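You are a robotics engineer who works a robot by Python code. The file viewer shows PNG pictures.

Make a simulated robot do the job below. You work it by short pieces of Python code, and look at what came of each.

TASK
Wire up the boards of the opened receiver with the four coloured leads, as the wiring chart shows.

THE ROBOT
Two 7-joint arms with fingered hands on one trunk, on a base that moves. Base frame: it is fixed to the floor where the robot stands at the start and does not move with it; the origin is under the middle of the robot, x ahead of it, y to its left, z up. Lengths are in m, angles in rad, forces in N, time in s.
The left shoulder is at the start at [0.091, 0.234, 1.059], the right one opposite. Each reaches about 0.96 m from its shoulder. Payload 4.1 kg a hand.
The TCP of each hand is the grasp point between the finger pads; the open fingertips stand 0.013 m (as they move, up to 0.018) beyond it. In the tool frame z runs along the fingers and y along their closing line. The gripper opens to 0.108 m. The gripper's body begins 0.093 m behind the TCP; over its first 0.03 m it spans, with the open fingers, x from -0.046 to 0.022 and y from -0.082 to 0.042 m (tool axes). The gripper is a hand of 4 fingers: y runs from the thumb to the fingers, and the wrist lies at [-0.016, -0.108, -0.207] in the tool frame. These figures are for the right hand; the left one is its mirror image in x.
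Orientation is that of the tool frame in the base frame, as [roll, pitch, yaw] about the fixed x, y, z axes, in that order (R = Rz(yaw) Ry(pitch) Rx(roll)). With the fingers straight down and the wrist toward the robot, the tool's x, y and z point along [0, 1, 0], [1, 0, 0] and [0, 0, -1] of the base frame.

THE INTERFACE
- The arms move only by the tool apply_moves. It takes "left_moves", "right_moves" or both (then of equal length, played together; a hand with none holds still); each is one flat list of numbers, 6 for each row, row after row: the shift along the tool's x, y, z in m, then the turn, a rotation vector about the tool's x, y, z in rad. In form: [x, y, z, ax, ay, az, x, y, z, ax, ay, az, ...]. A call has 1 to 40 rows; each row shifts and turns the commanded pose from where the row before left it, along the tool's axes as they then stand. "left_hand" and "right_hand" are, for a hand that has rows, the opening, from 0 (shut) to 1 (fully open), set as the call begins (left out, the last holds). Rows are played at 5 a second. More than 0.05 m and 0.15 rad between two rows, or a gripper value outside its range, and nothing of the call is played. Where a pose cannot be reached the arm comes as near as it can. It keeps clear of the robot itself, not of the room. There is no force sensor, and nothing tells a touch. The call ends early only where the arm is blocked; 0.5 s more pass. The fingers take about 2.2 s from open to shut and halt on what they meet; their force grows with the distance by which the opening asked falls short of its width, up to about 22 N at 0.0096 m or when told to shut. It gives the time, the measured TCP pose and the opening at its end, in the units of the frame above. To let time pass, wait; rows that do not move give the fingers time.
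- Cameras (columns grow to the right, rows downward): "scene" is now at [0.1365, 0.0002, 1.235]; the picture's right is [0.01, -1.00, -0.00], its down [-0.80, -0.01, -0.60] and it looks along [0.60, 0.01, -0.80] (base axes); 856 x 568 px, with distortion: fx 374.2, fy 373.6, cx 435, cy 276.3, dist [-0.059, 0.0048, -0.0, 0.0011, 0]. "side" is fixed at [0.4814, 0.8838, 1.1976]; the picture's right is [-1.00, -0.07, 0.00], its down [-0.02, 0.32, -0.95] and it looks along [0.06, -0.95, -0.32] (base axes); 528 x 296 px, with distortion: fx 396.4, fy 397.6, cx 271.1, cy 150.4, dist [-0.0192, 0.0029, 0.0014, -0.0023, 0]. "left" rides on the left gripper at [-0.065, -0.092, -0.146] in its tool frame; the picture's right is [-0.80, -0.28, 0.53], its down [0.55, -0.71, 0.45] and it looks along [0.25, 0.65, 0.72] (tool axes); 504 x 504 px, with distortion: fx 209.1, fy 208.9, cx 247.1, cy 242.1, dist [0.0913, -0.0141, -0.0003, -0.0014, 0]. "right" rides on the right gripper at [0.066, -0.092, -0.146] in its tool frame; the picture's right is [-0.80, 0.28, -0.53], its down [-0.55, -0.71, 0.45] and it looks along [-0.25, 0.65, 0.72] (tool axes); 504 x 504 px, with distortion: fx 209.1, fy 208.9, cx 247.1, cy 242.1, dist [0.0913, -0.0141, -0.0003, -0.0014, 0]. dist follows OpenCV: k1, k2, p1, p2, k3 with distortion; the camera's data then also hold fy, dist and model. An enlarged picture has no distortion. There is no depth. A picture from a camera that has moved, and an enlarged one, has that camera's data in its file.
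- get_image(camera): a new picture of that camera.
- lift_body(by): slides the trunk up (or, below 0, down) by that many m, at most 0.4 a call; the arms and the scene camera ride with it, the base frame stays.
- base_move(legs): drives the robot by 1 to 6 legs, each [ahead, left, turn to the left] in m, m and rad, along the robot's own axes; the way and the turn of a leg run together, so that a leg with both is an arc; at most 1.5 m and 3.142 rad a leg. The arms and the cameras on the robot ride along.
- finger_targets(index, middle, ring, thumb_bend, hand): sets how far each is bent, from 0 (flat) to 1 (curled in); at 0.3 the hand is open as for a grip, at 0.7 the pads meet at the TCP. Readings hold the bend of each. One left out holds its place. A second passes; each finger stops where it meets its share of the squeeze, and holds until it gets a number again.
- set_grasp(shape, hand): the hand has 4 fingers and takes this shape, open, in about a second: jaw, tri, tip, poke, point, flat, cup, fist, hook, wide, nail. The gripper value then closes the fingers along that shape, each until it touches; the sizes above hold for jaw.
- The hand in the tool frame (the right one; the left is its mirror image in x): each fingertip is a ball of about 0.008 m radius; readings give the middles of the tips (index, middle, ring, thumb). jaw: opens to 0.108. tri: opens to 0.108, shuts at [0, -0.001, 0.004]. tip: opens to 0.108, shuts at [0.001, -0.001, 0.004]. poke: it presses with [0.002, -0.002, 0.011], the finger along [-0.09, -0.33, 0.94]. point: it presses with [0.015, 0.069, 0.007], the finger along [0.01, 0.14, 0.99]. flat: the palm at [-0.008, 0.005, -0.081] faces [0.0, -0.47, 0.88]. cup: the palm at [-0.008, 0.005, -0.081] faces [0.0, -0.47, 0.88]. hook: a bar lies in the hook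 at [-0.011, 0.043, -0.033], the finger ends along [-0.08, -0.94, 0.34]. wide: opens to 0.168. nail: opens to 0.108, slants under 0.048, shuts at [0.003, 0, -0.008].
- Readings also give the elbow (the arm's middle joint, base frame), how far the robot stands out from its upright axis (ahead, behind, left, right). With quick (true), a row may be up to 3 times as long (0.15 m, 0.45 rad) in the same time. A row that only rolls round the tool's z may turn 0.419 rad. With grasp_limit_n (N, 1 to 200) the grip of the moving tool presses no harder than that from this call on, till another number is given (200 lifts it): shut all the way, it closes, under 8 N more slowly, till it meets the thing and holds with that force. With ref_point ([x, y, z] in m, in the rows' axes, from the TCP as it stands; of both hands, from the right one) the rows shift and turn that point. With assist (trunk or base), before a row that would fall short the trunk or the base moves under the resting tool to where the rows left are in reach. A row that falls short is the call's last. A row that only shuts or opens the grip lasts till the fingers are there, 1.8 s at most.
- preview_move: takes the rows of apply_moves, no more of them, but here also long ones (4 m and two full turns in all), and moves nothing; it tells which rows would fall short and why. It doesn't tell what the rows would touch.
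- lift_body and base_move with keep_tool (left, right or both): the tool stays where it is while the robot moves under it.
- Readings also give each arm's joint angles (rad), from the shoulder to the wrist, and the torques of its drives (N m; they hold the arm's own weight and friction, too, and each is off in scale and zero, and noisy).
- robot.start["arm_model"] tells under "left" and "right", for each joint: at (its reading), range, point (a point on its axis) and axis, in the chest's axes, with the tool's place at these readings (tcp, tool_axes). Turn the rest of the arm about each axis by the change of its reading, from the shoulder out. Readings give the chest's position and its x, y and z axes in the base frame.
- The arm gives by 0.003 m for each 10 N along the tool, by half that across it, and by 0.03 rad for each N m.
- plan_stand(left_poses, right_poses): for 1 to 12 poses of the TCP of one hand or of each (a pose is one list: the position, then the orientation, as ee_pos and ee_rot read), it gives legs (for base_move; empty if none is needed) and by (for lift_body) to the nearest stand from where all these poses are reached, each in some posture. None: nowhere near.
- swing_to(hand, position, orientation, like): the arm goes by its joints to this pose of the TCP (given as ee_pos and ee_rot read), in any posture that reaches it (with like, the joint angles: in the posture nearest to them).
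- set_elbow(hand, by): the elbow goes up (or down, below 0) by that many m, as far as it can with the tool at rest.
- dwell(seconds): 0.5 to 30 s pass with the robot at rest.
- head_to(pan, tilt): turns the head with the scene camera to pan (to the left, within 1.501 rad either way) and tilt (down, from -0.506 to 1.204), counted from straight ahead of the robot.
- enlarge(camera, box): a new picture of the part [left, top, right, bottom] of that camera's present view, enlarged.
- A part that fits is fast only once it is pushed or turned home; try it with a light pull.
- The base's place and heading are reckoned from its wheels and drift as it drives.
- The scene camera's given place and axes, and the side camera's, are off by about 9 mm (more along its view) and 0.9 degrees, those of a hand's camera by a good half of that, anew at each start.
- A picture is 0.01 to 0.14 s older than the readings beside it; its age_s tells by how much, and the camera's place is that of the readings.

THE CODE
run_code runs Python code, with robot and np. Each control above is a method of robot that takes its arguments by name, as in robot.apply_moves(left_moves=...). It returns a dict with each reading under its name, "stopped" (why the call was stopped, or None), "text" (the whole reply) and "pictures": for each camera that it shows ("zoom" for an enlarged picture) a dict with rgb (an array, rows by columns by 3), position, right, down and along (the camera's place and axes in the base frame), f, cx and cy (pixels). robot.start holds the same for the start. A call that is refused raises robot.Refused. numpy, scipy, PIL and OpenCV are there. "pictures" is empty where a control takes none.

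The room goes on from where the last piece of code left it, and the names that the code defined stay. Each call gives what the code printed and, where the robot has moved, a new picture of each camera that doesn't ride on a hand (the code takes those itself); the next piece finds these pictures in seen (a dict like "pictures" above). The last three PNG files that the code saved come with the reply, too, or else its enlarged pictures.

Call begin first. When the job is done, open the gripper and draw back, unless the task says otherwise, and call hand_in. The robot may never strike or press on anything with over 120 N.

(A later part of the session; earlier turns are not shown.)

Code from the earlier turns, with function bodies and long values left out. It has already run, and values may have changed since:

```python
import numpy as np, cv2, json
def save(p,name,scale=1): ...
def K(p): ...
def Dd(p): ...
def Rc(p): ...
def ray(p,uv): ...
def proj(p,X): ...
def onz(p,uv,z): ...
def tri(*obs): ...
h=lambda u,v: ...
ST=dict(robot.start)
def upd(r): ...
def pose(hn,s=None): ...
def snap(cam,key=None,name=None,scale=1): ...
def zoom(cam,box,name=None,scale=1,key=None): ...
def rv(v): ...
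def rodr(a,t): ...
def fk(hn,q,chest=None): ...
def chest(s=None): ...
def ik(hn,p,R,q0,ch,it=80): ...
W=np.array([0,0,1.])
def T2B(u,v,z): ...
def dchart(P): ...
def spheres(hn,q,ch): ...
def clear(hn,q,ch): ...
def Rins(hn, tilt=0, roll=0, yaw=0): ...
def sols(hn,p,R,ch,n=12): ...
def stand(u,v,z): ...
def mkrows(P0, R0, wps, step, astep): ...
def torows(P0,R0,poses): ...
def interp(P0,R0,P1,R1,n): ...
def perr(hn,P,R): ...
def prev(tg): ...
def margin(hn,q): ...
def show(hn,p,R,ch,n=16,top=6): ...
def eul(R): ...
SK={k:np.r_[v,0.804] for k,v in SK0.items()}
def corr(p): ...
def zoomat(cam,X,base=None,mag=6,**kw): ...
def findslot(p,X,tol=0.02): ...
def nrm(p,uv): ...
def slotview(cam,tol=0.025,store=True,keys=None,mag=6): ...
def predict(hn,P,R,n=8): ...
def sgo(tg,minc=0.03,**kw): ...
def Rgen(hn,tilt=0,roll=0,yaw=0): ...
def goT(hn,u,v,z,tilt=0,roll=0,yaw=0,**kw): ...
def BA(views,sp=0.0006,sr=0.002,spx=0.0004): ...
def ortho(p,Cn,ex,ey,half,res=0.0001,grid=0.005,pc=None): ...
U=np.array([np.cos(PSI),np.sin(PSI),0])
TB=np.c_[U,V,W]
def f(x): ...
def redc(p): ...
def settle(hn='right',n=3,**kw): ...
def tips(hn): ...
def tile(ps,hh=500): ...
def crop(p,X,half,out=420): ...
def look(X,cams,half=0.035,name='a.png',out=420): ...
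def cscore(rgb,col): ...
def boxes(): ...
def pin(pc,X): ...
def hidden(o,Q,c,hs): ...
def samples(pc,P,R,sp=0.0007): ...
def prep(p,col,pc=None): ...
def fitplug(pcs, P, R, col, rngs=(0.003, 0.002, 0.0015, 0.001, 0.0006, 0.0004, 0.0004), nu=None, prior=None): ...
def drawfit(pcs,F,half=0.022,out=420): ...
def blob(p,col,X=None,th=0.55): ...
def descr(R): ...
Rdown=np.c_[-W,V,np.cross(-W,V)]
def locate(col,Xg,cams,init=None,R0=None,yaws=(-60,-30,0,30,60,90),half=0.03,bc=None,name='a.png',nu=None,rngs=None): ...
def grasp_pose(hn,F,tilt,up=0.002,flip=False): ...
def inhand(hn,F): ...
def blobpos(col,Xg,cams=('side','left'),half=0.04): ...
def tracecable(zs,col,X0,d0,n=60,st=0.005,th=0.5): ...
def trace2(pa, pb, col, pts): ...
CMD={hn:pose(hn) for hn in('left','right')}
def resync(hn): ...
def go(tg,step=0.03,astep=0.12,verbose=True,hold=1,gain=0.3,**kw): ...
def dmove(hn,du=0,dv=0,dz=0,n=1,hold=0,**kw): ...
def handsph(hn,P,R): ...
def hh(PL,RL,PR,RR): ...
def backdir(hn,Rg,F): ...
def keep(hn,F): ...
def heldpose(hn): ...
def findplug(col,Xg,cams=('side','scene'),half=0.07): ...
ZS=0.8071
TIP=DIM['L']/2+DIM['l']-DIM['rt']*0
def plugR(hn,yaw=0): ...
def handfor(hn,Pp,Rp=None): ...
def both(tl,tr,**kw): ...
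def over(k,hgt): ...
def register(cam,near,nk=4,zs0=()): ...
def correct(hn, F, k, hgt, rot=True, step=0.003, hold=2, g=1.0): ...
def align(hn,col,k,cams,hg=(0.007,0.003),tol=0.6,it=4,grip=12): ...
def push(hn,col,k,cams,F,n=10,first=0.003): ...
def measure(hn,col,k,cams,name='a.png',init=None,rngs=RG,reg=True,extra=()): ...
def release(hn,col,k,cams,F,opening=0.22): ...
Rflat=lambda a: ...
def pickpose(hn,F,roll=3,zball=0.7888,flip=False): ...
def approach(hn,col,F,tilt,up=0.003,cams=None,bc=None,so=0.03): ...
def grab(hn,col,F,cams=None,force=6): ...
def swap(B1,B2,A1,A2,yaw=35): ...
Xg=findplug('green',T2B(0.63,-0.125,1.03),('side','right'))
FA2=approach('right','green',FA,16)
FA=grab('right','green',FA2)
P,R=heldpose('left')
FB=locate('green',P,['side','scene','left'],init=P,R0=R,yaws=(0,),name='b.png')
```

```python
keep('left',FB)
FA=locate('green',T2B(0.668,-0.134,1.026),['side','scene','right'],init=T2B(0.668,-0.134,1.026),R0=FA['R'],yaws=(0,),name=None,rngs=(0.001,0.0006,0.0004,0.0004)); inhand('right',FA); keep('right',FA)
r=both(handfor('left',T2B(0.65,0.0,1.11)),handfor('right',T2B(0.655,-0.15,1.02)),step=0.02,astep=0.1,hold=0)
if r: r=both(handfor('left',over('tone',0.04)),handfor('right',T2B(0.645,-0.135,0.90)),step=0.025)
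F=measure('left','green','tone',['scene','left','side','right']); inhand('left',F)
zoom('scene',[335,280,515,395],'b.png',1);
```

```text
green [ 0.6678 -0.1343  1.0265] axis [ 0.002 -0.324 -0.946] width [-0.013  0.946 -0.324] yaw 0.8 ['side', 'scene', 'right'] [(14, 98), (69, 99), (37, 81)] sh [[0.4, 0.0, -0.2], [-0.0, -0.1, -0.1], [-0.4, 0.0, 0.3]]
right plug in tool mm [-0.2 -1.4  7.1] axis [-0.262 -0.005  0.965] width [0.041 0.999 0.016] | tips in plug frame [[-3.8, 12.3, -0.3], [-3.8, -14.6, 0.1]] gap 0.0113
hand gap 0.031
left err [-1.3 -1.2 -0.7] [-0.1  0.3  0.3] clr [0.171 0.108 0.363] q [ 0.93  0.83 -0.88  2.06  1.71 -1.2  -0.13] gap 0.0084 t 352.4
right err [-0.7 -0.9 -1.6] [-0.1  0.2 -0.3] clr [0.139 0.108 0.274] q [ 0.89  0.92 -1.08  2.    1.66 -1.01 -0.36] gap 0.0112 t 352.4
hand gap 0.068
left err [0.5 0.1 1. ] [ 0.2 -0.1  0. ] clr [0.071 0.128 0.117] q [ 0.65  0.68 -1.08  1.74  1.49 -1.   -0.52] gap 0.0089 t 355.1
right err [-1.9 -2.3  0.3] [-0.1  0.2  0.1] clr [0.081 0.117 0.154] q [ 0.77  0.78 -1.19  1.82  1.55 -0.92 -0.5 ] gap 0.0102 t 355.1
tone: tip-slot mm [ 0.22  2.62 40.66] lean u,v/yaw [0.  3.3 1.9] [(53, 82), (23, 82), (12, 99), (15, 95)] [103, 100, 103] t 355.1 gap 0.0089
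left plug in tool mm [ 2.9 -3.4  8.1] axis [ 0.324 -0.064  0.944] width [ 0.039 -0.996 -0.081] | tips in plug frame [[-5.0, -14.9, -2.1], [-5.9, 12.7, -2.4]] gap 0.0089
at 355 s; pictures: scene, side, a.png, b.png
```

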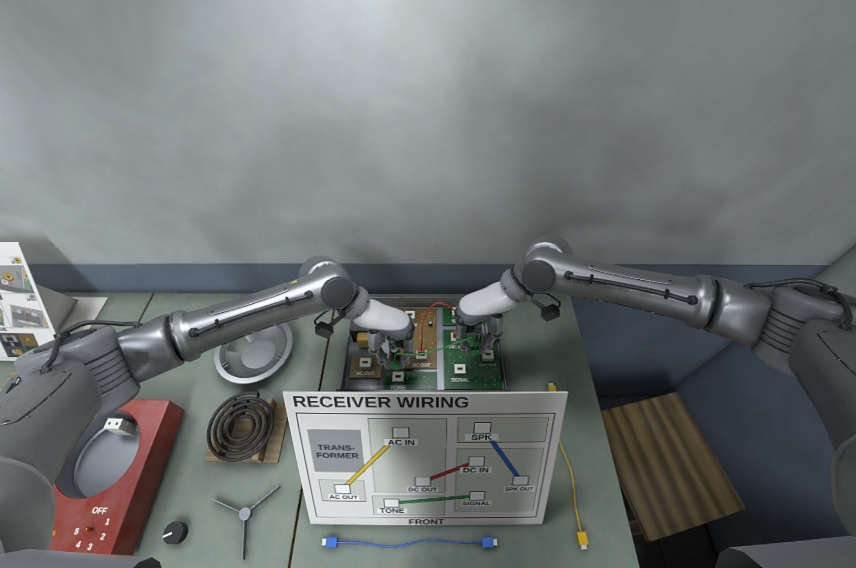

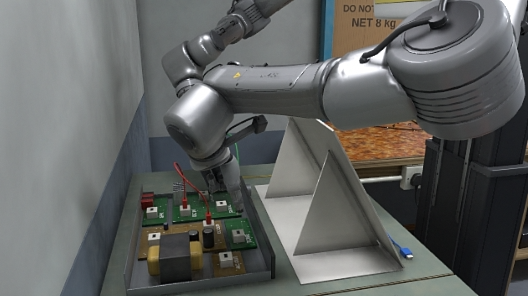

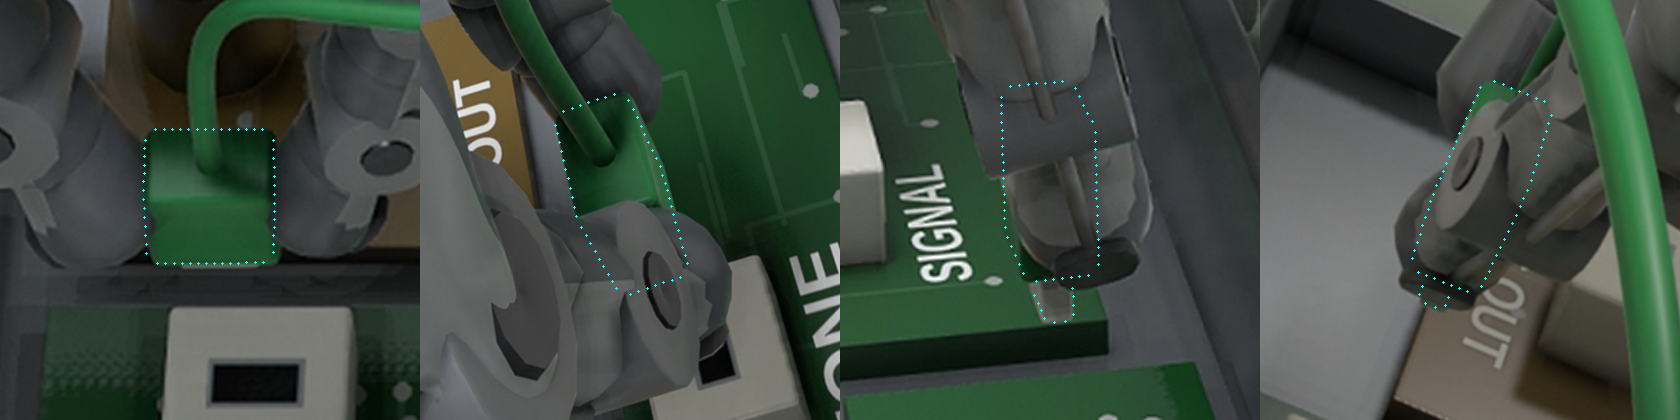

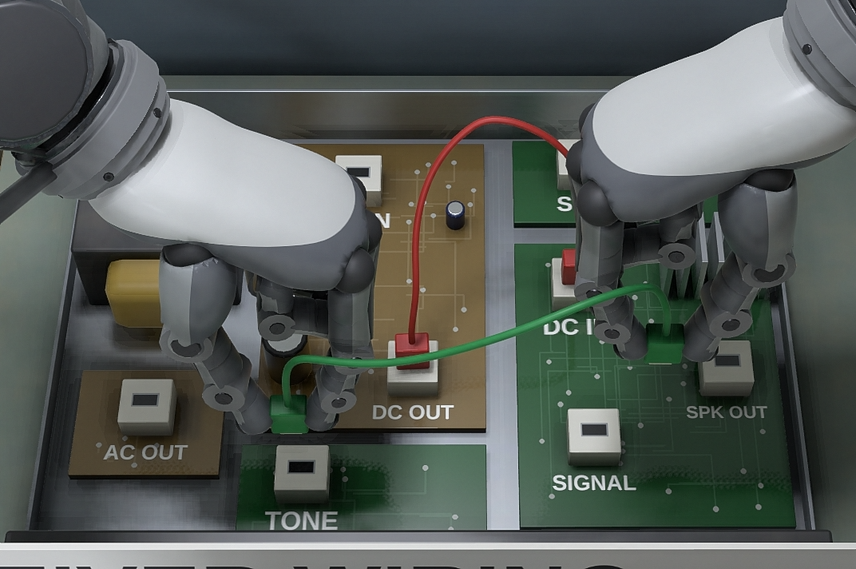

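```python
keep('left',F)
sgo({'right':handfor('right',T2B(0.645,-0.12,0.875))},step=0.015,hold=0)
print(predict('left',*handfor('left',over('tone',-0.012))))
F=align('left','green','tone',['scene','left','side'],grip=9)
```

```text
right err [-0.6 -0.7  0.1] [-0.1  0.3  0.1] clr [0.083 0.115 0.129] q [ 0.76  0.71 -1.21  1.74  1.52 -0.9  -0.52] gap 0.0091 t 356.0
(array([0.0571, 0.1215, 0.0643]), True, array([ 0.611 ,  0.6008, -1.0752,  1.5409,  1.5797, -0.9796, -0.7592]))
tone: tip-slot mm [-0.32 -0.62  8.48] lean u,v/yaw [-1.7 -3.6 -1.1] [(47, 81), (30, 80), (2, 98)] [79, 71, 62] t 357.9 gap 0.0097
tone: tip-slot mm [-0.84  1.11  3.72] lean u,v/yaw [0.7 3.9 1.5] [(53, 80), (27, 82), (5, 100)] [85, 79, 80, 77, 79] t 359.4 gap 0.0097
tone: tip-slot mm [ 0.09 -1.87  2.14] lean u,v/yaw [-0.  -4.1 -1.4] [(47, 80), (30, 80), (2, 99)] [78, 79, 78, 73, 67] t 360.9 gap 0.0097
tone: tip-slot mm [0.14 0.24 2.81] lean u,v/yaw [ 0.2 -2.7 -1.3] [(50, 80), (31, 81), (6, 98)] [86, 85, 85, 87, 84] t 362.0 gap 0.0084
left plug in tool mm [ 2.5 -1.6  7. ] axis [ 0.309 -0.024  0.951] width [ 0.068 -0.997 -0.047] | tips in plug frame [[-4.0, -13.7, -1.9], [-3.5, 13.5, -2.8]] gap 0.0084
[15.68, 5.34, 7.44, 5.11, 0.02, 0.48, 0.15]
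at 362 s; pictures: scene, side, a.png
```

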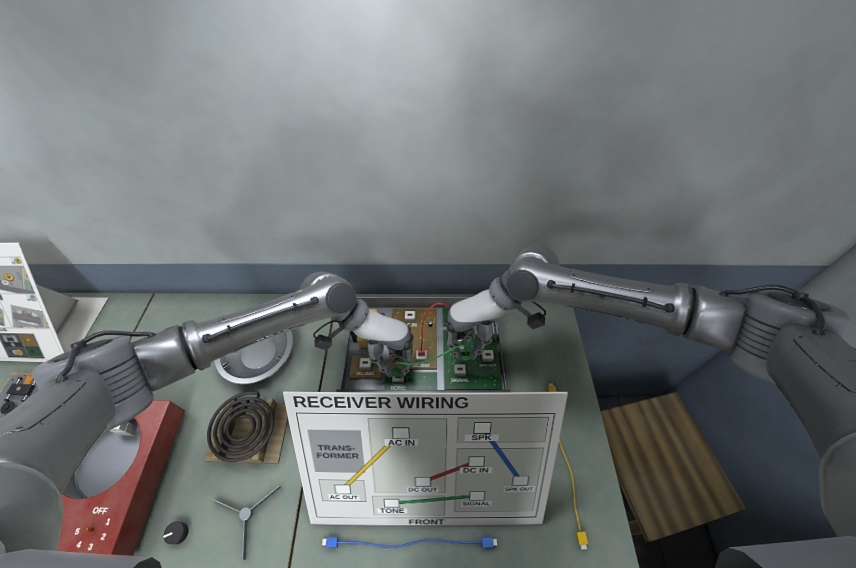

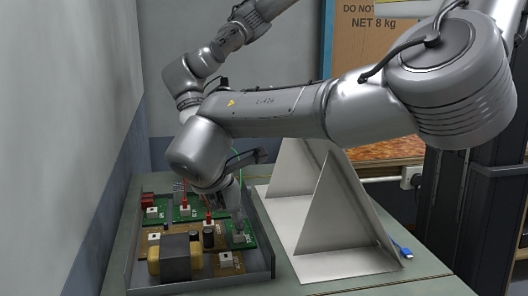

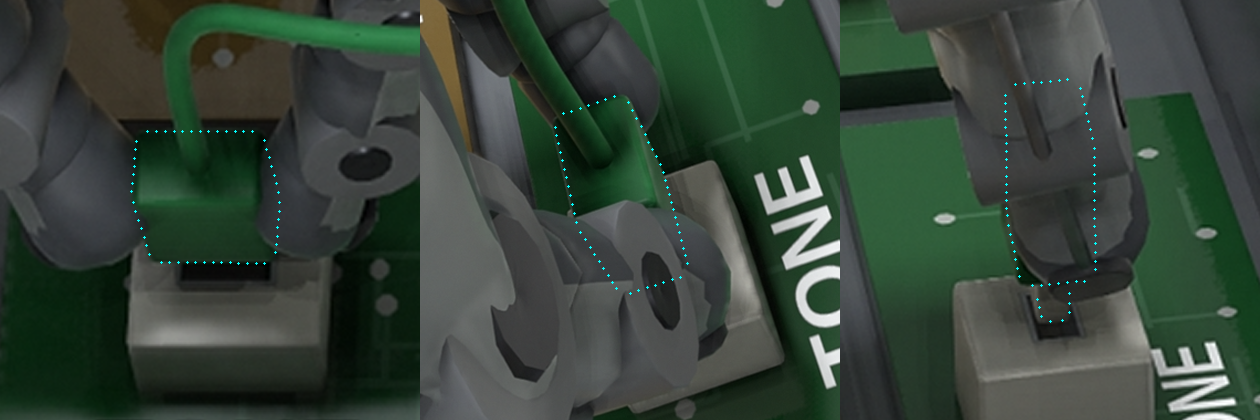

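```python
settle('left',1,left_hand=0,grasp_limit_n=12)
F=push('left','green','tone',['scene','left','side'],F)
```

```text
tone: tip-slot mm [-0.46 -0.4   0.66] lean u,v/yaw [-1.5 -2.1 -1.2] [(51, 80), (33, 81), (2, 99)] [86, 86, 86, 86, 86] t 364.0 gap 0.0099
   lag [-1.5 -0.5  0.8] dtorque [-1.4  0.1 -0.4 -1.3 -0.2]
tone: tip-slot mm [-0.52 -0.39 -0.34] lean u,v/yaw [-1.9 -2.5 -1.2] [(50, 80), (34, 81), (1, 99)] [62, 73, 85, 64, 57] t 365.1 gap 0.0098
   lag [-0.1  0.8  0.5] dtorque [-0.5  1.2 -0.4 -1.9 -0.2]
tone: tip-slot mm [-0.48 -0.99 -1.07] lean u,v/yaw [-0.3 -3.5 -2. ] [(48, 80), (34, 80), (5, 99)] [80, 87, 81, 82, 87] t 366.2 gap 0.0099
   lag [-1.2  0.7  2.3] dtorque [-1.6 -0.2 -1.9 -2.5 -0.4]
tone: tip-slot mm [-0.58  2.65 -1.32] lean u,v/yaw [ 1.4  4.4 -0.4] [(56, 80), (29, 88), (0, 99)] [81, 85, 85, 82, 77] t 367.3 gap 0.0097
   lag [-0.7  1.1  3.8] dtorque [-2.7  0.9 -2.5 -3.7 -0.5]
tone: tip-slot mm [-0.78  2.21 -1.98] lean u,v/yaw [-2.   4.4 -0.7] [(57, 82), (33, 89), (2, 100)] [91, 91, 91, 92, 85] t 368.4 gap 0.0099
   lag [-0.9  0.9  3.7] dtorque [-2.6  0.8 -3.4 -3.7 -0.7]
tone: tip-slot mm [-0.69  1.55 -4.75] lean u,v/yaw [-2.3  4.3 -0.2] [(50, 82), (35, 89), (3, 100)] [84, 84, 85, 88, 88] t 369.5 gap 0.01
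   lag [-1.9  0.2  3.8] dtorque [-2.8 -0.5 -1.7 -2.3 -0.4]
tone: tip-slot mm [-0.72  1.4  -6.13] lean u,v/yaw [-1.3  3.9 -0.5] [(53, 82), (37, 88), (3, 101)] [89, 89, 91, 93, 91] t 370.6 gap 0.0099
   lag [-1.4  0.3  4.2] dtorque [-3.2 -0.8 -2.6 -4.6 -0.6]
tone: tip-slot mm [-0.59  1.26 -6.05] lean u,v/yaw [-1.1  3.7 -0.8] [(53, 82), (37, 87), (0, 100)] [88, 89, 90, 88, 87] t 371.7 gap 0.0099
   lag [-1.5  0.2  5.6] dtorque [-4.   0.6 -4.  -4.2 -0.7]
left plug in tool mm [ 1.7 -3.2  5. ] axis [ 0.29  -0.135  0.948] width [ 0.024 -0.989 -0.148] | tips in plug frame [[-4.2, -13.9, -1.6], [-1.4, 12.6, -1.6]] gap 0.0099
at 372 s; pictures: scene, side, a.png
```

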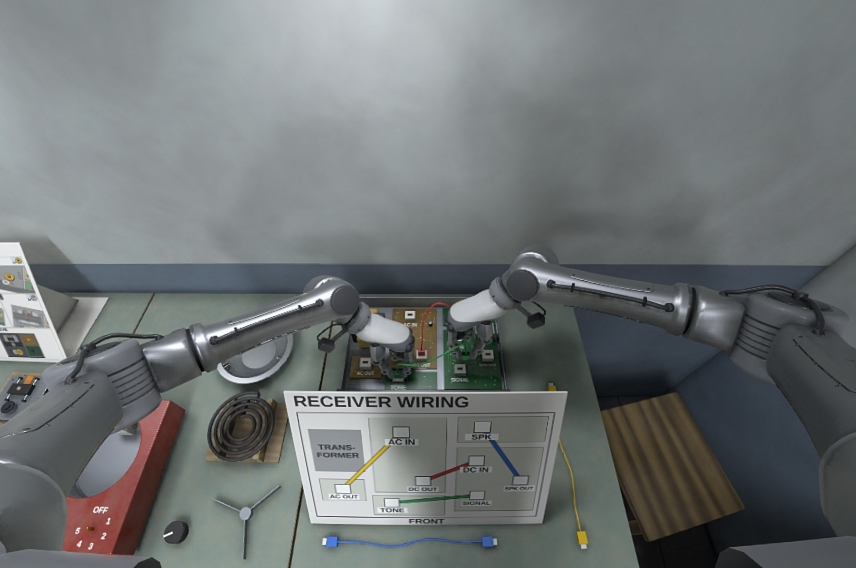

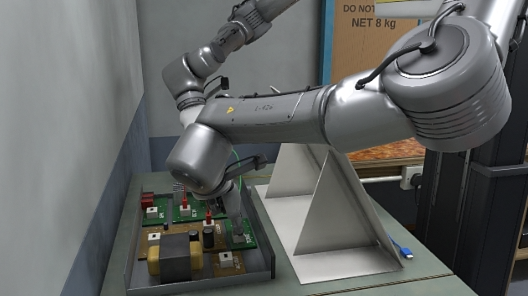

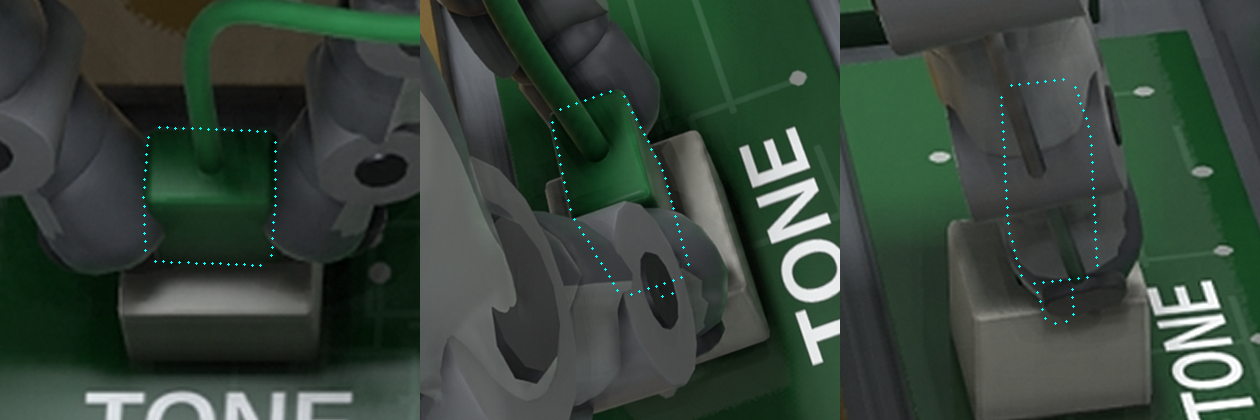

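```python
def seated(k,R=None):
    return (np.r_[SK[k][:2],ZS+TIP-0.0064],Rdown)
F=release('left','green','tone',['scene','left'],F,opening=0.25)
F=measure('left','green','tone',['scene','left'],init=seated('tone'))
```

```text
tone: tip-slot mm [-0.76  1.15 -6.42] lean u,v/yaw [-1.4  3.7  0. ] [(48, 82), (35, 88)] [82, 82, 81, 83, 83] t 375.2 gap 0.0111
left plug in tool mm [ 2.  -3.3  5.9] axis [ 0.289 -0.136  0.948] width [ 0.012 -0.989 -0.145] | tips in plug frame [[-3.8, -16.2, -1.5], [-1.1, 14.1, -1.8]] gap 0.0111
tone: tip-slot mm [-0.59  1.06 -6.48] lean u,v/yaw [-1.2  3.2 -0.4] [(51, 82), (56, 86)] [107, 106, 107, 70, 106] t 377.1 gap 0.0282
at 377 s; pictures: scene, side, a.png
```

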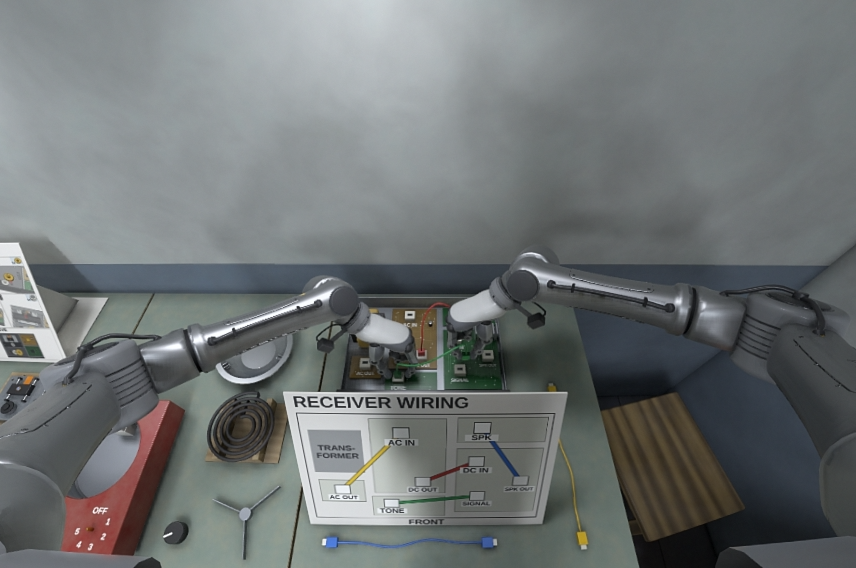

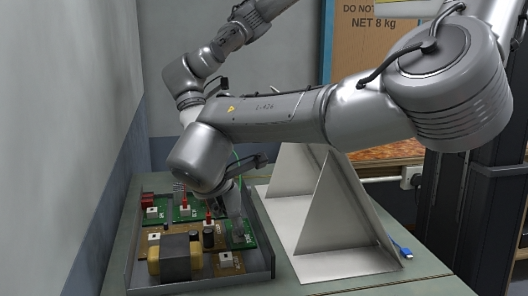

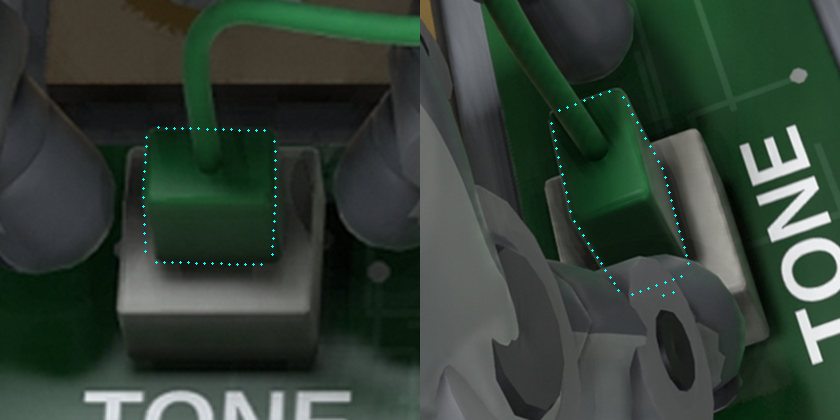

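```python
P,R=CMD['left']
go({'left':(P+T2B(0.012,0.002,0.03),R)},step=0.008,verbose=False,hold=0)
go({'left':(P+T2B(0.022,0.02,0.12),R)},step=0.02,verbose=False,hold=0)
goT('left',0.66,0.12,1.03,tilt=5)
F0=measure('left','green','tone',['scene','side'],init=seated('tone'),name='b.png')
F=measure('right','green','signal',['scene','right','side'],name=None); keep('right',F); inhand('right',F)
print(predict('right',*handfor('right',over('signal',-0.012))))
F=align('right','green','signal',['scene','right','side'],grip=10)
```

```text
left err [-1.   1.1  1.5] [ 0.1 -0.1 -0. ] clr [0.135 0.135 0.282] q [ 0.73  1.04 -0.9   2.09  1.6  -1.07 -0.57] gap 0.0282 t 381.7
tone: tip-slot mm [-0.64 -0.7  -6.54] lean u,v/yaw [-1.6 -0.7 -0.5] [(69, 80), (38, 99)] [107, 107, 106, 84, 107] t 381.7 gap 0.0282
signal: tip-slot mm [-0.67 -7.2  51.83] lean u,v/yaw [ 1.6 -0.6  4. ] [(43, 79), (27, 81), (33, 99)] [103, 103, 102] t 381.7 gap 0.011
right plug in tool mm [ 0.5 -2.1  7.2] axis [-0.294 -0.012  0.956] width [0.104 0.994 0.045] | tips in plug frame [[-3.4, 13.0, 0.7], [-4.3, -14.3, -0.5]] gap 0.011
(array([0.0832, 0.1113, 0.0624]), True, array([ 0.7038,  0.6121, -1.2172,  1.5417,  1.5487, -0.8359, -0.6151]))
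signal: tip-slot mm [1.21 0.12 7.06] lean u,v/yaw [-1.  -1.5 -2.8] [(51, 82), (34, 85), (4, 97)] [89, 88, 36] t 383.8 gap 0.0105
signal: tip-slot mm [-0.15  0.75  3.76] lean u,v/yaw [0.4 0.5 0.3] [(53, 79), (34, 85), (10, 98)] [88, 95, 96, 96, 97] t 385.1 gap 0.01
signal: tip-slot mm [-0.08 -1.48  2.38] lean u,v/yaw [ 0.3 -2.9 -1.4] [(56, 81), (19, 87), (14, 98)] [89, 84, 89, 89, 83] t 386.2 gap 0.0101
signal: tip-slot mm [0.95 0.57 2.92] lean u,v/yaw [ 0.5  0.5 -0.1] [(52, 79), (33, 82), (10, 99)] [90, 95, 90, 94, 90] t 387.3 gap 0.0099
signal: tip-slot mm [-0.92 -1.14  2.57] lean u,v/yaw [ 0.3 -3.  -1.7] [(57, 81), (20, 87), (15, 98)] [92, 91, 91, 92, 92] t 388.4 gap 0.0092
right plug in tool mm [-0.2 -1.8  6.9] axis [-0.287 -0.091  0.954] width [0.005 0.995 0.096] | tips in plug frame [[-3.5, 12.7, 0.6], [-2.5, -13.4, 0.6]] gap 0.0092
[20.56, 4.54, 7.68, 4.18, 0.03, 0.35, 0.07]
at 388 s; pictures: scene, side, b.png, a.png
```

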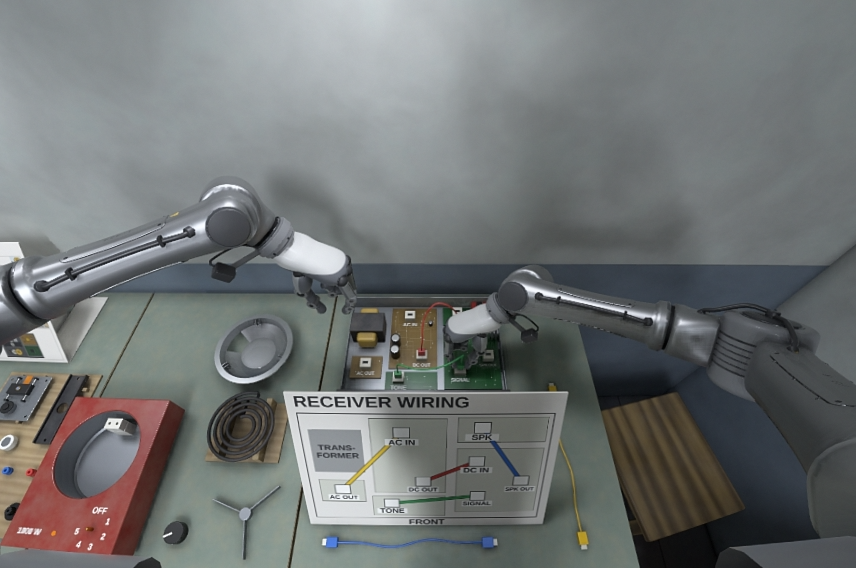

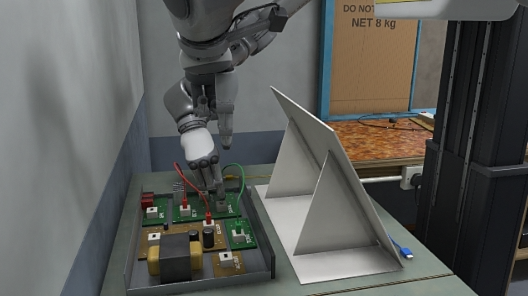

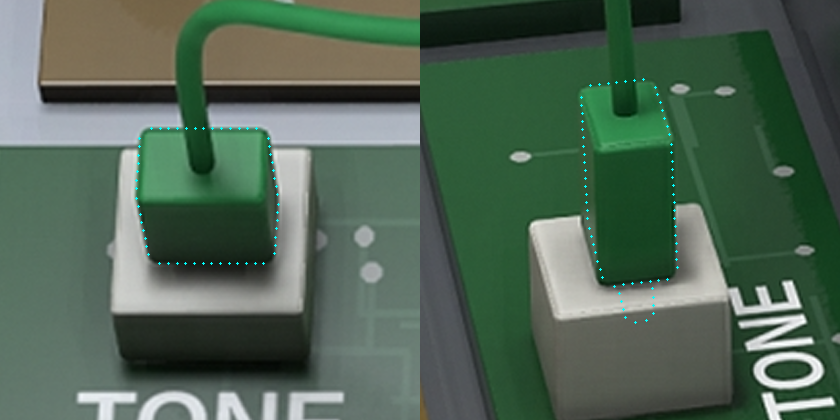

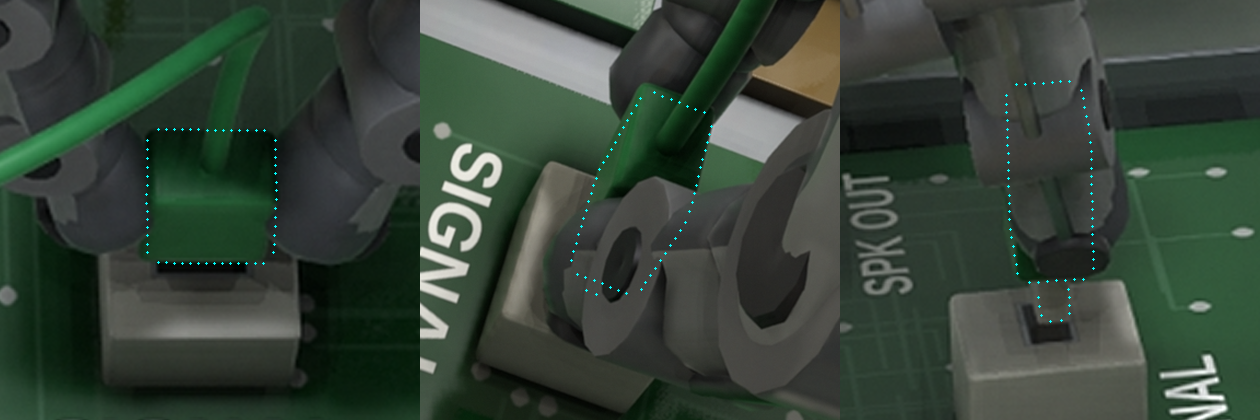

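```python
settle('right',1,right_hand=0,grasp_limit_n=12)
F=push('right','green','signal',['scene','right','side'],F)
```

```text
signal: tip-slot mm [-0.5  -0.66  0.52] lean u,v/yaw [-2.3 -2.5 -1.3] [(56, 81), (20, 86), (12, 98)] [84, 79, 85, 83, 88] t 390.4 gap 0.0102
   lag [1.5 0.3 0.4] dtorque [-0.1  0.4 -0.3 -0.2 -0.2]
signal: tip-slot mm [-0.42 -0.09 -0.69] lean u,v/yaw [-2.6 -1.2 -0.7] [(53, 82), (22, 86), (10, 97)] [85, 84, 85, 84, 84] t 391.5 gap 0.0102
   lag [0.8 1.3 1.8] dtorque [-1.2  0.9 -0.6 -1.3 -0.3]
signal: tip-slot mm [-0.7  -0.09 -0.52] lean u,v/yaw [-3.7 -1.2  0.2] [(54, 82), (37, 86), (0, 98)] [79, 84, 84, 83, 91] t 392.6 gap 0.0102
   lag [1.5 1.6 1.1] dtorque [-1.8 -0.2 -2.  -1.3 -0.5]
signal: tip-slot mm [-0.56 -0.11 -1.87] lean u,v/yaw [-1.7 -0.2  1.4] [(51, 81), (39, 86), (0, 98)] [90, 83, 83, 56, 83] t 393.7 gap 0.0111
   lag [0.7 0.1 3.9] dtorque [-3.  -0.3 -2.1 -2.1 -0.4]
signal: tip-slot mm [-0.25  0.4  -3.48] lean u,v/yaw [-1.   1.9  3. ] [(51, 80), (40, 82), (10, 100)] [97, 93, 94, 101, 92] t 394.8 gap 0.0109
   lag [0.2 1.4 3.5] dtorque [-3.4  0.2 -3.2 -2.4 -0.6]
signal: tip-slot mm [-0.76 -1.71 -4.97] lean u,v/yaw [-1.7 -3.9  0.3] [(60, 83), (29, 89), (1, 97)] [88, 84, 87, 90, 75] t 395.7 gap 0.0101
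   lag [1.7 0.9 2.9] dtorque [-3.1 -0.6 -2.4 -1.5 -0.4]
signal: tip-slot mm [-0.46 -0.12 -5.87] lean u,v/yaw [-0.6 -0.5  1.4] [(51, 80), (33, 87), (0, 98)] [83, 84, 81, 83, 82] t 396.5 gap 0.011
   lag [0.4 1.1 4.5] dtorque [-3.4 -0.3 -2.8 -1.8 -0.6]
signal: tip-slot mm [-0.45  0.44 -6.13] lean u,v/yaw [-1.   0.8  2.6] [(47, 80), (43, 85), (0, 98)] [90, 83, 83, 81, 82] t 397.2 gap 0.0112
   lag [0.2 0.6 4.6] dtorque [-3.5 -0.1 -3.5 -3.2 -1.1]
signal: tip-slot mm [-0.52 -1.45 -5.63] lean u,v/yaw [-0.1 -3.5  0.8] [(56, 81), (35, 89), (1, 98)] [92, 90, 92, 88, 90] t 397.9 gap 0.0113
   lag [1.6 0.9 5.3] dtorque [-4.5 -0.5 -3.4 -3.6 -1.2]
signal: tip-slot mm [-0.37 -1.01 -6.08] lean u,v/yaw [ 0.1 -3.1  0.8] [(57, 81), (35, 89), (4, 98)] [84, 74, 96, 95, 73] t 398.6 gap 0.0114
   lag [0.4 1.2 6.6] dtorque [-5.2 -0.6 -4.6 -3.2 -1. ]
right plug in tool mm [ 1.2 -2.2  1.7] axis [-0.281 -0.095  0.955] width [0.046 0.993 0.113] | tips in plug frame [[0.5, 13.1, -0.4], [3.4, -12.9, 0.1]] gap 0.0114
at 399 s; pictures: scene, side, a.png
```

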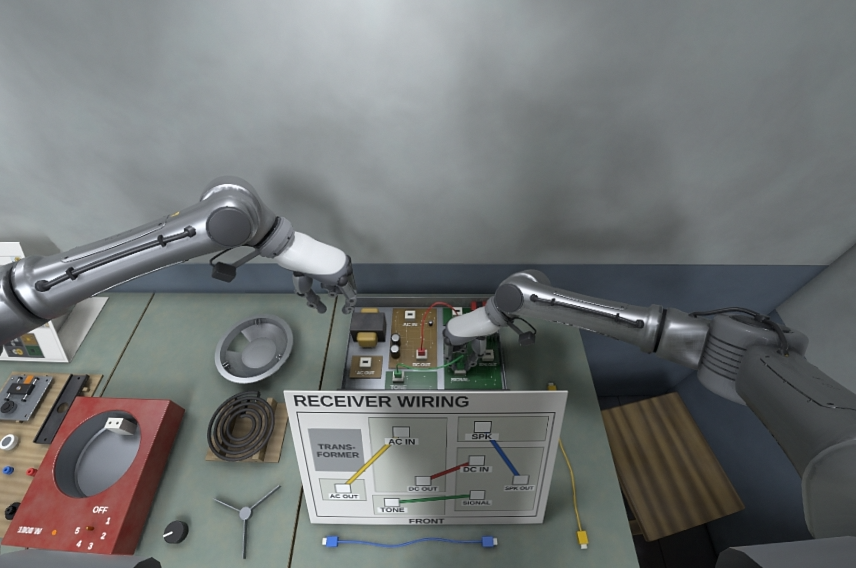

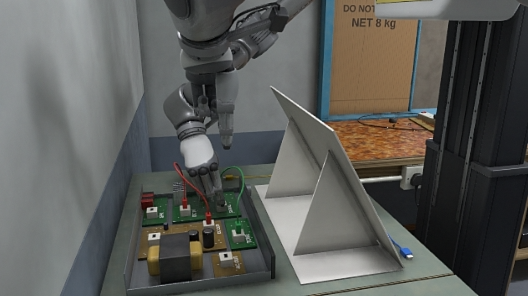

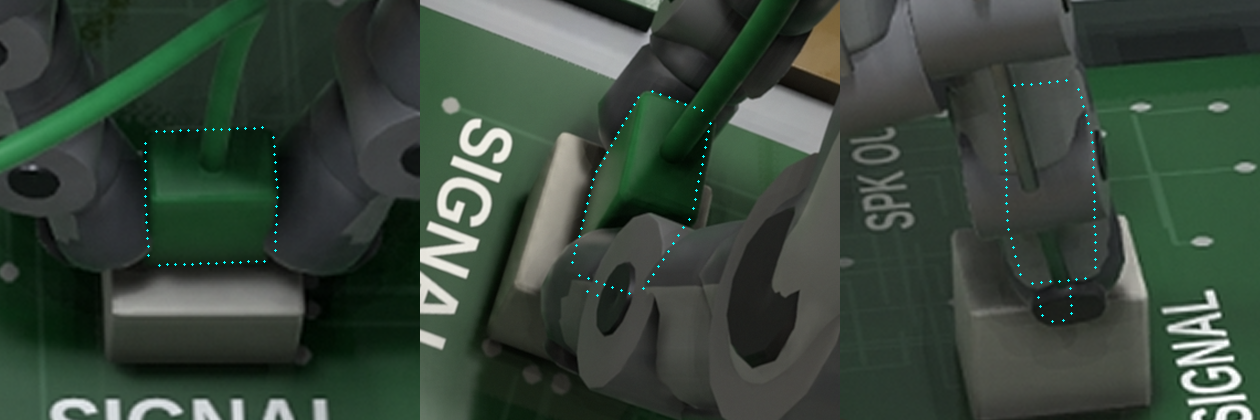

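```python
F=release('right','green','signal',['scene','right'],F,opening=0.24)
P,R=CMD['right']
go({'right':(P+T2B(0.012,-0.002,0.03),R)},step=0.008,verbose=False,hold=0)
go({'right':(P+T2B(0.022,-0.025,0.13),R)},step=0.02,verbose=False,hold=0)
goT('right',0.66,-0.28,1.0)
for k,c in[('dcout','red'),('dcin','red'),('tone','green'),('signal','green')]:
    F=measure('right',c,k,['scene','side'],init=seated(k),name='b.png')
zoom('scene',[335,280,515,395],'a.png',1.3);
```

```text
signal: tip-slot mm [-0.69  0.07 -5.71] lean u,v/yaw [-0.9 -0.   2.1] [(59, 80), (50, 85)] [109, 107, 108, 107, 107] t 401.4 gap 0.0108
right plug in tool mm [ 0.5 -3.   3.6] axis [-0.262 -0.042  0.964] width [0.084 0.994 0.066] | tips in plug frame [[0.6, 14.8, 0.5], [-0.3, -14.0, -0.3]] gap 0.0108
right err [ 2.1 -0.4 -0.4] [ 0.1  0.3 -0.2] clr [0.132 0.149 0.251] q [ 0.7   1.19 -1.02  2.09  1.61 -0.87 -0.72] gap 0.0245 t 408.0
dcout: tip-slot mm [ 0.06  0.1  -6.65] lean u,v/yaw [0.2 0.6 5.4] [(54, 80), (70, 98)] [124, 124, 124, 122, 124] t 408.0 gap 0.0245
dcin: tip-slot mm [-0.06 -0.12 -6.69] lean u,v/yaw [0.1 0.7 3.5] [(59, 81), (67, 99)] [126, 126, 126, 120, 126] t 408.0 gap 0.0245
tone: tip-slot mm [-0.7  -0.64 -6.54] lean u,v/yaw [-1.8 -0.9 -0.2] [(69, 80), (43, 99)] [111, 110, 111, 98, 112] t 408.0 gap 0.0245
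signal: tip-slot mm [-0.61  0.4  -6.46] lean u,v/yaw [-1.4  0.4  1.5] [(71, 80), (38, 97)] [107, 107, 107, 94, 109] t 408.0 gap 0.0245
at 408 s; pictures: scene, side, b.png, a.png
```

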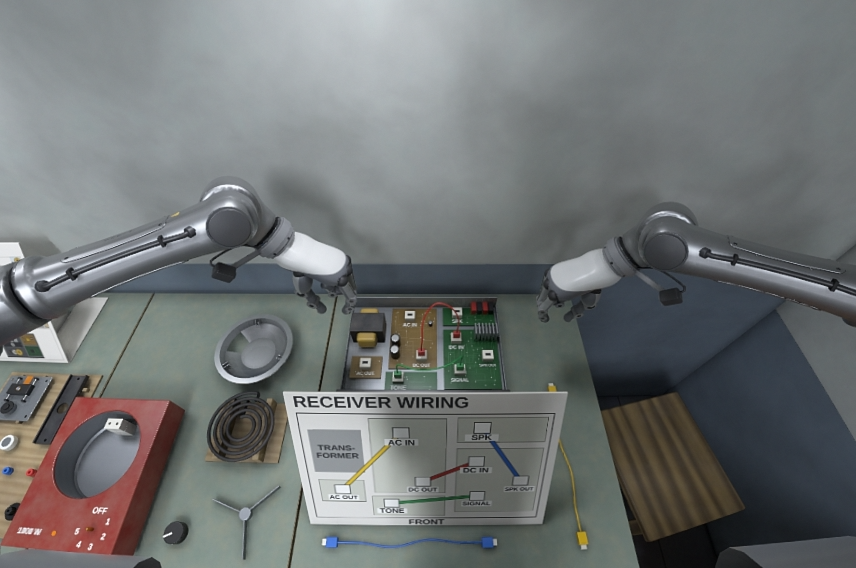

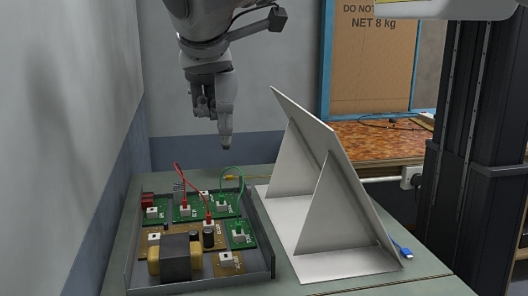

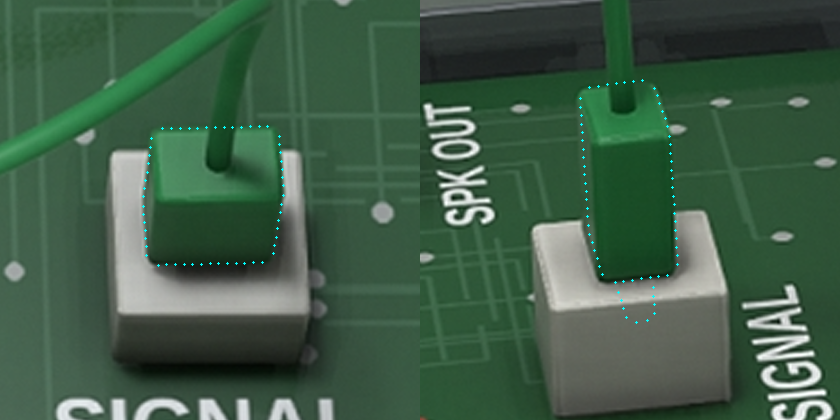

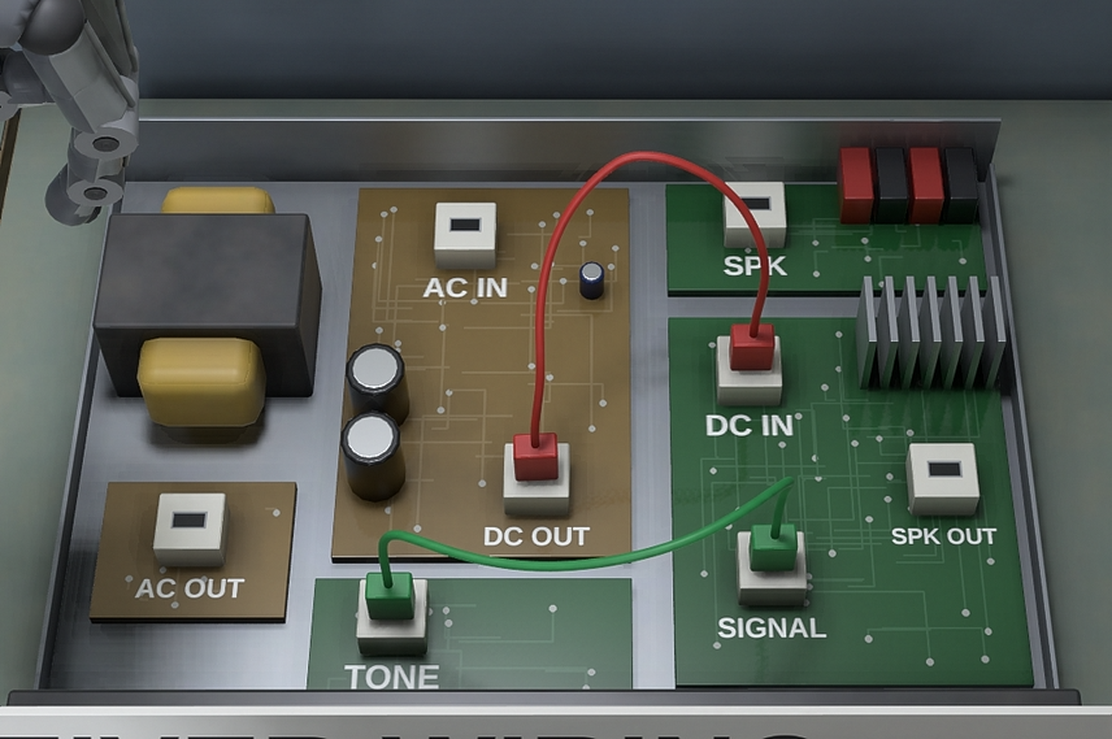

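```python
goT('right',0.62,-0.32,0.92)
upd(robot.set_grasp(shape='nail',hand='right'))
goT('right',0.615,-0.318,0.85,right_hand=0.25,hold=3)
Xg=findplug('yellow',T2B(0.598,-0.313,0.784),('side','right'),half=0.03)
FA=locate('yellow',Xg,['side','scene','right'],init=Xg,R0=Rflat(U),yaws=(0,))
zs=zoom('scene',[345,288,425,340],'b.png'); zd=zoom('side',[105,215,225,296],'c.png',2)
```

```text
right err [1.3 0.2 0.3] [-0.1  0.1 -0.2] clr [0.111 0.191 0.174] q [ 0.56  1.21 -1.08  2.05  1.57 -0.75 -0.87] gap 0.0245 t 409.3
right err [-0.4  0.9  0.3] [-0.1  0.1 -0.2] clr [0.134 0.197 0.103] q [ 0.5   1.1  -1.13  1.9   1.52 -0.7  -0.96] gap 0.031 t 412.5
found [ 0.6035 -0.315   0.7846] [0.0005, 0.0005]
yellow [ 0.6034 -0.3154  0.7852] axis [ 1.     0.017 -0.   ] width [-0.017  0.998 -0.054] yaw 1.0 ['side', 'scene', 'right'] [(85, 102), (55, 125), (90, 122)] sh [[-0.0, 0.3, -0.8], [-0.3, -0.2, 0.1], [0.3, -0.1, 0.7]]
at 412 s; pictures: scene, side, a.png, b.png, c.png
```

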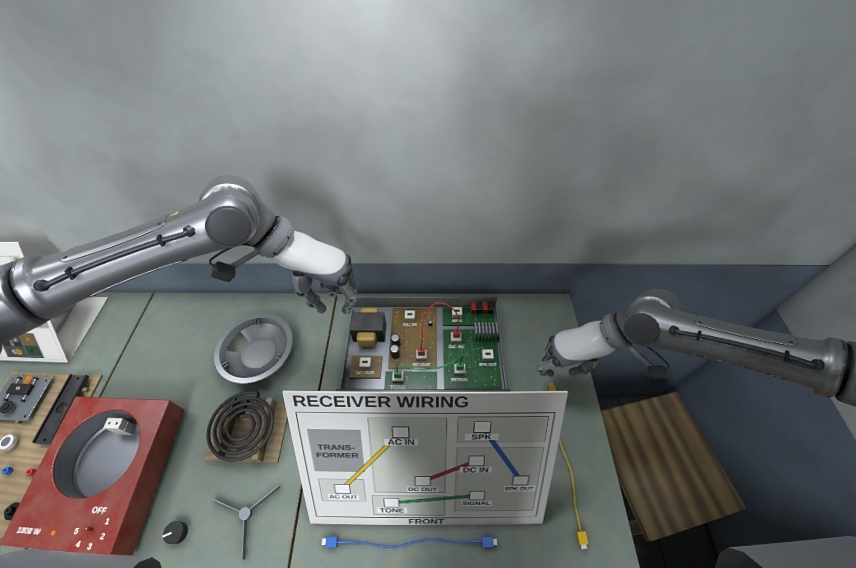

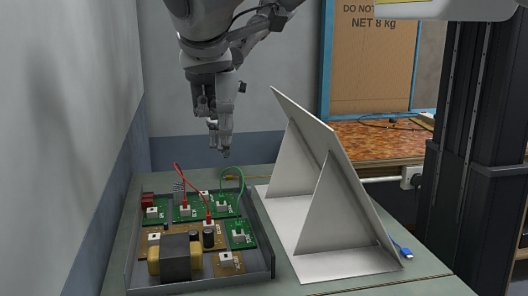

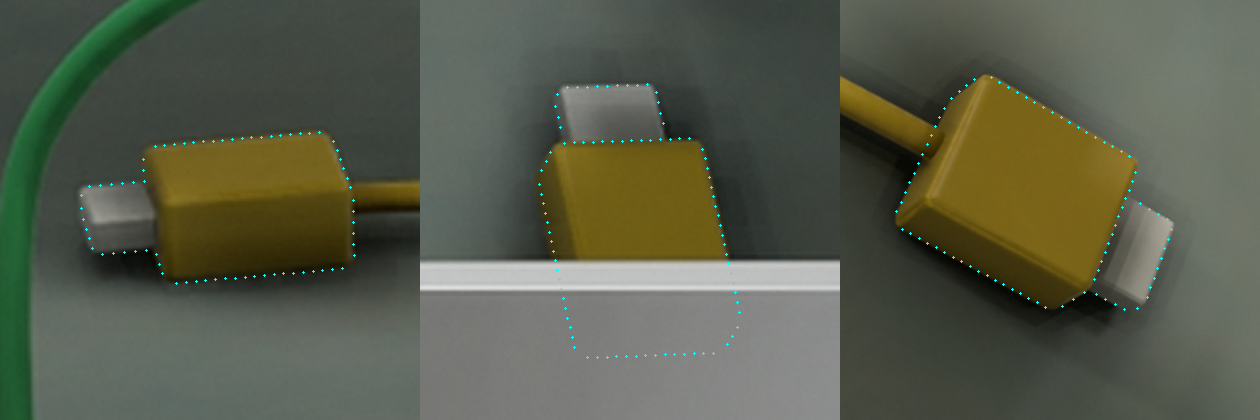

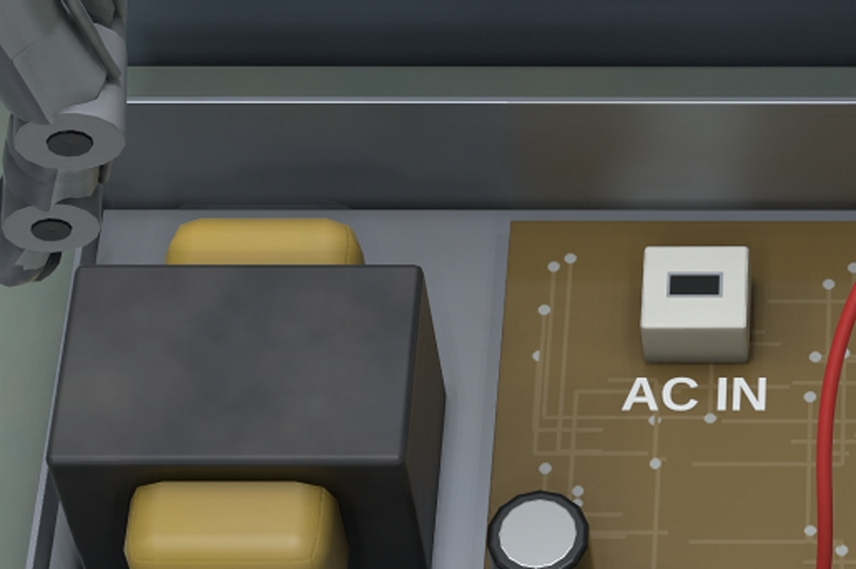

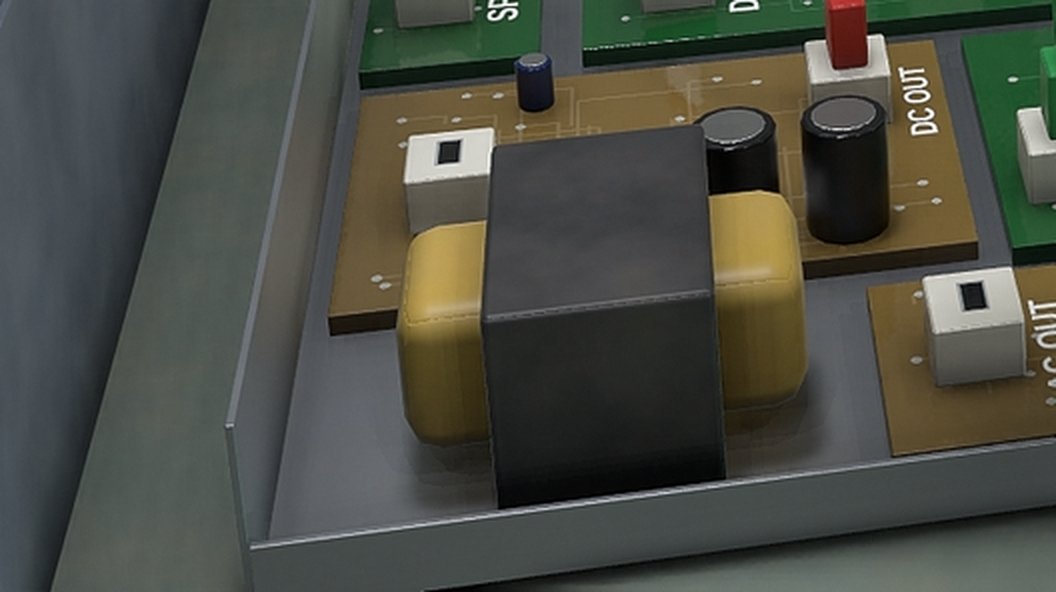

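```python
def lineV(obs):
    A=[];b=[]
    for p,uv in obs:
        o,d=ray(corr(p),uv);o=o@TB;d=d@TB;n=np.array([d[2],-d[0]]);n/=np.linalg.norm(n);A.append(n);b.append(n@o[[0,2]])
    return np.linalg.lstsq(np.array(A),np.array(b),rcond=None)[0]
print('back panel inner top',lineV([(zs,(450,103)),(zd,h(234,425)),(zd,h(310,0))]))
print('trafo',tri((corr(zs),(50,462)),(corr(zd),h(712,292)))[0]@TB,tri((corr(zs),(420,266)),(corr(zd),h(492,147)))[0]@TB)
print('cap',tri((corr(zs),(538,533)),(corr(zd),h(735,126)))[0]@TB)
Pg,Rg=pickpose('right',FA)
goT('left',0.69,0.03,1.04,tilt=16,left_hand=0.33,verbose=False)
go({'right':(Pg+W*0.012,Rg)},step=0.012,hold=2)
go({'right':(Pg,Rg)},step=0.004,hold=2,gain=0)
print(tips('right')[[0,3]]@TB)
settle('right',1,right_hand=0,grasp_limit_n=4); settle('right',1)
dmove('right',-0.001,0,0.016,n=2,hold=1)
FA=locate('yellow',FA['P']+W*0.015,['side','scene','right'],init=FA['P']+W*0.015,R0=FA['R'],yaws=(0,),name='b.png'); inhand('right',FA);
```

```text
back panel inner top [0.8238 0.8265]
trafo [0.7227 0.1334 0.8403] [0.7716 0.0594 0.84  ]
cap [0.7145 0.0316 0.8233]
right err [ 1.8 -0.7 -0.5] [0.  0.1 0. ] clr [0.152 0.203 0.044] q [ 0.45  1.01 -1.13  1.73  1.65 -0.67 -1.19] gap 0.0256 t 416.2
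right err [ 1.4 -0.   0.6] [0.  0.1 0. ] clr [0.154 0.204 0.033] q [ 0.44  0.99 -1.13  1.7   1.65 -0.67 -1.22] gap 0.0257 t 417.2
[[ 0.603  -0.2943  0.7899]
 [ 0.6052 -0.3377  0.7895]]
yellow [ 0.6007 -0.3146  0.8013] axis [1.    0.028 0.009] width [-0.028  0.999 -0.023] yaw 1.6 ['side', 'scene', 'right'] [(24, 103), (16, 123), (34, 116)] sh [[-0.2, 0.1, -0.2], [-0.0, -0.2, 0.1], [0.2, 0.1, 0.1]]
right plug in tool mm [ 2.4  0.6 -4.3] axis [-1.     0.013 -0.005] width [0.012 0.997 0.073] | tips in plug frame [[-0.2, 13.4, 4.5], [1.4, -14.7, 3.6]] gap 0.0122
at 420 s; pictures: scene, side, b.png
```

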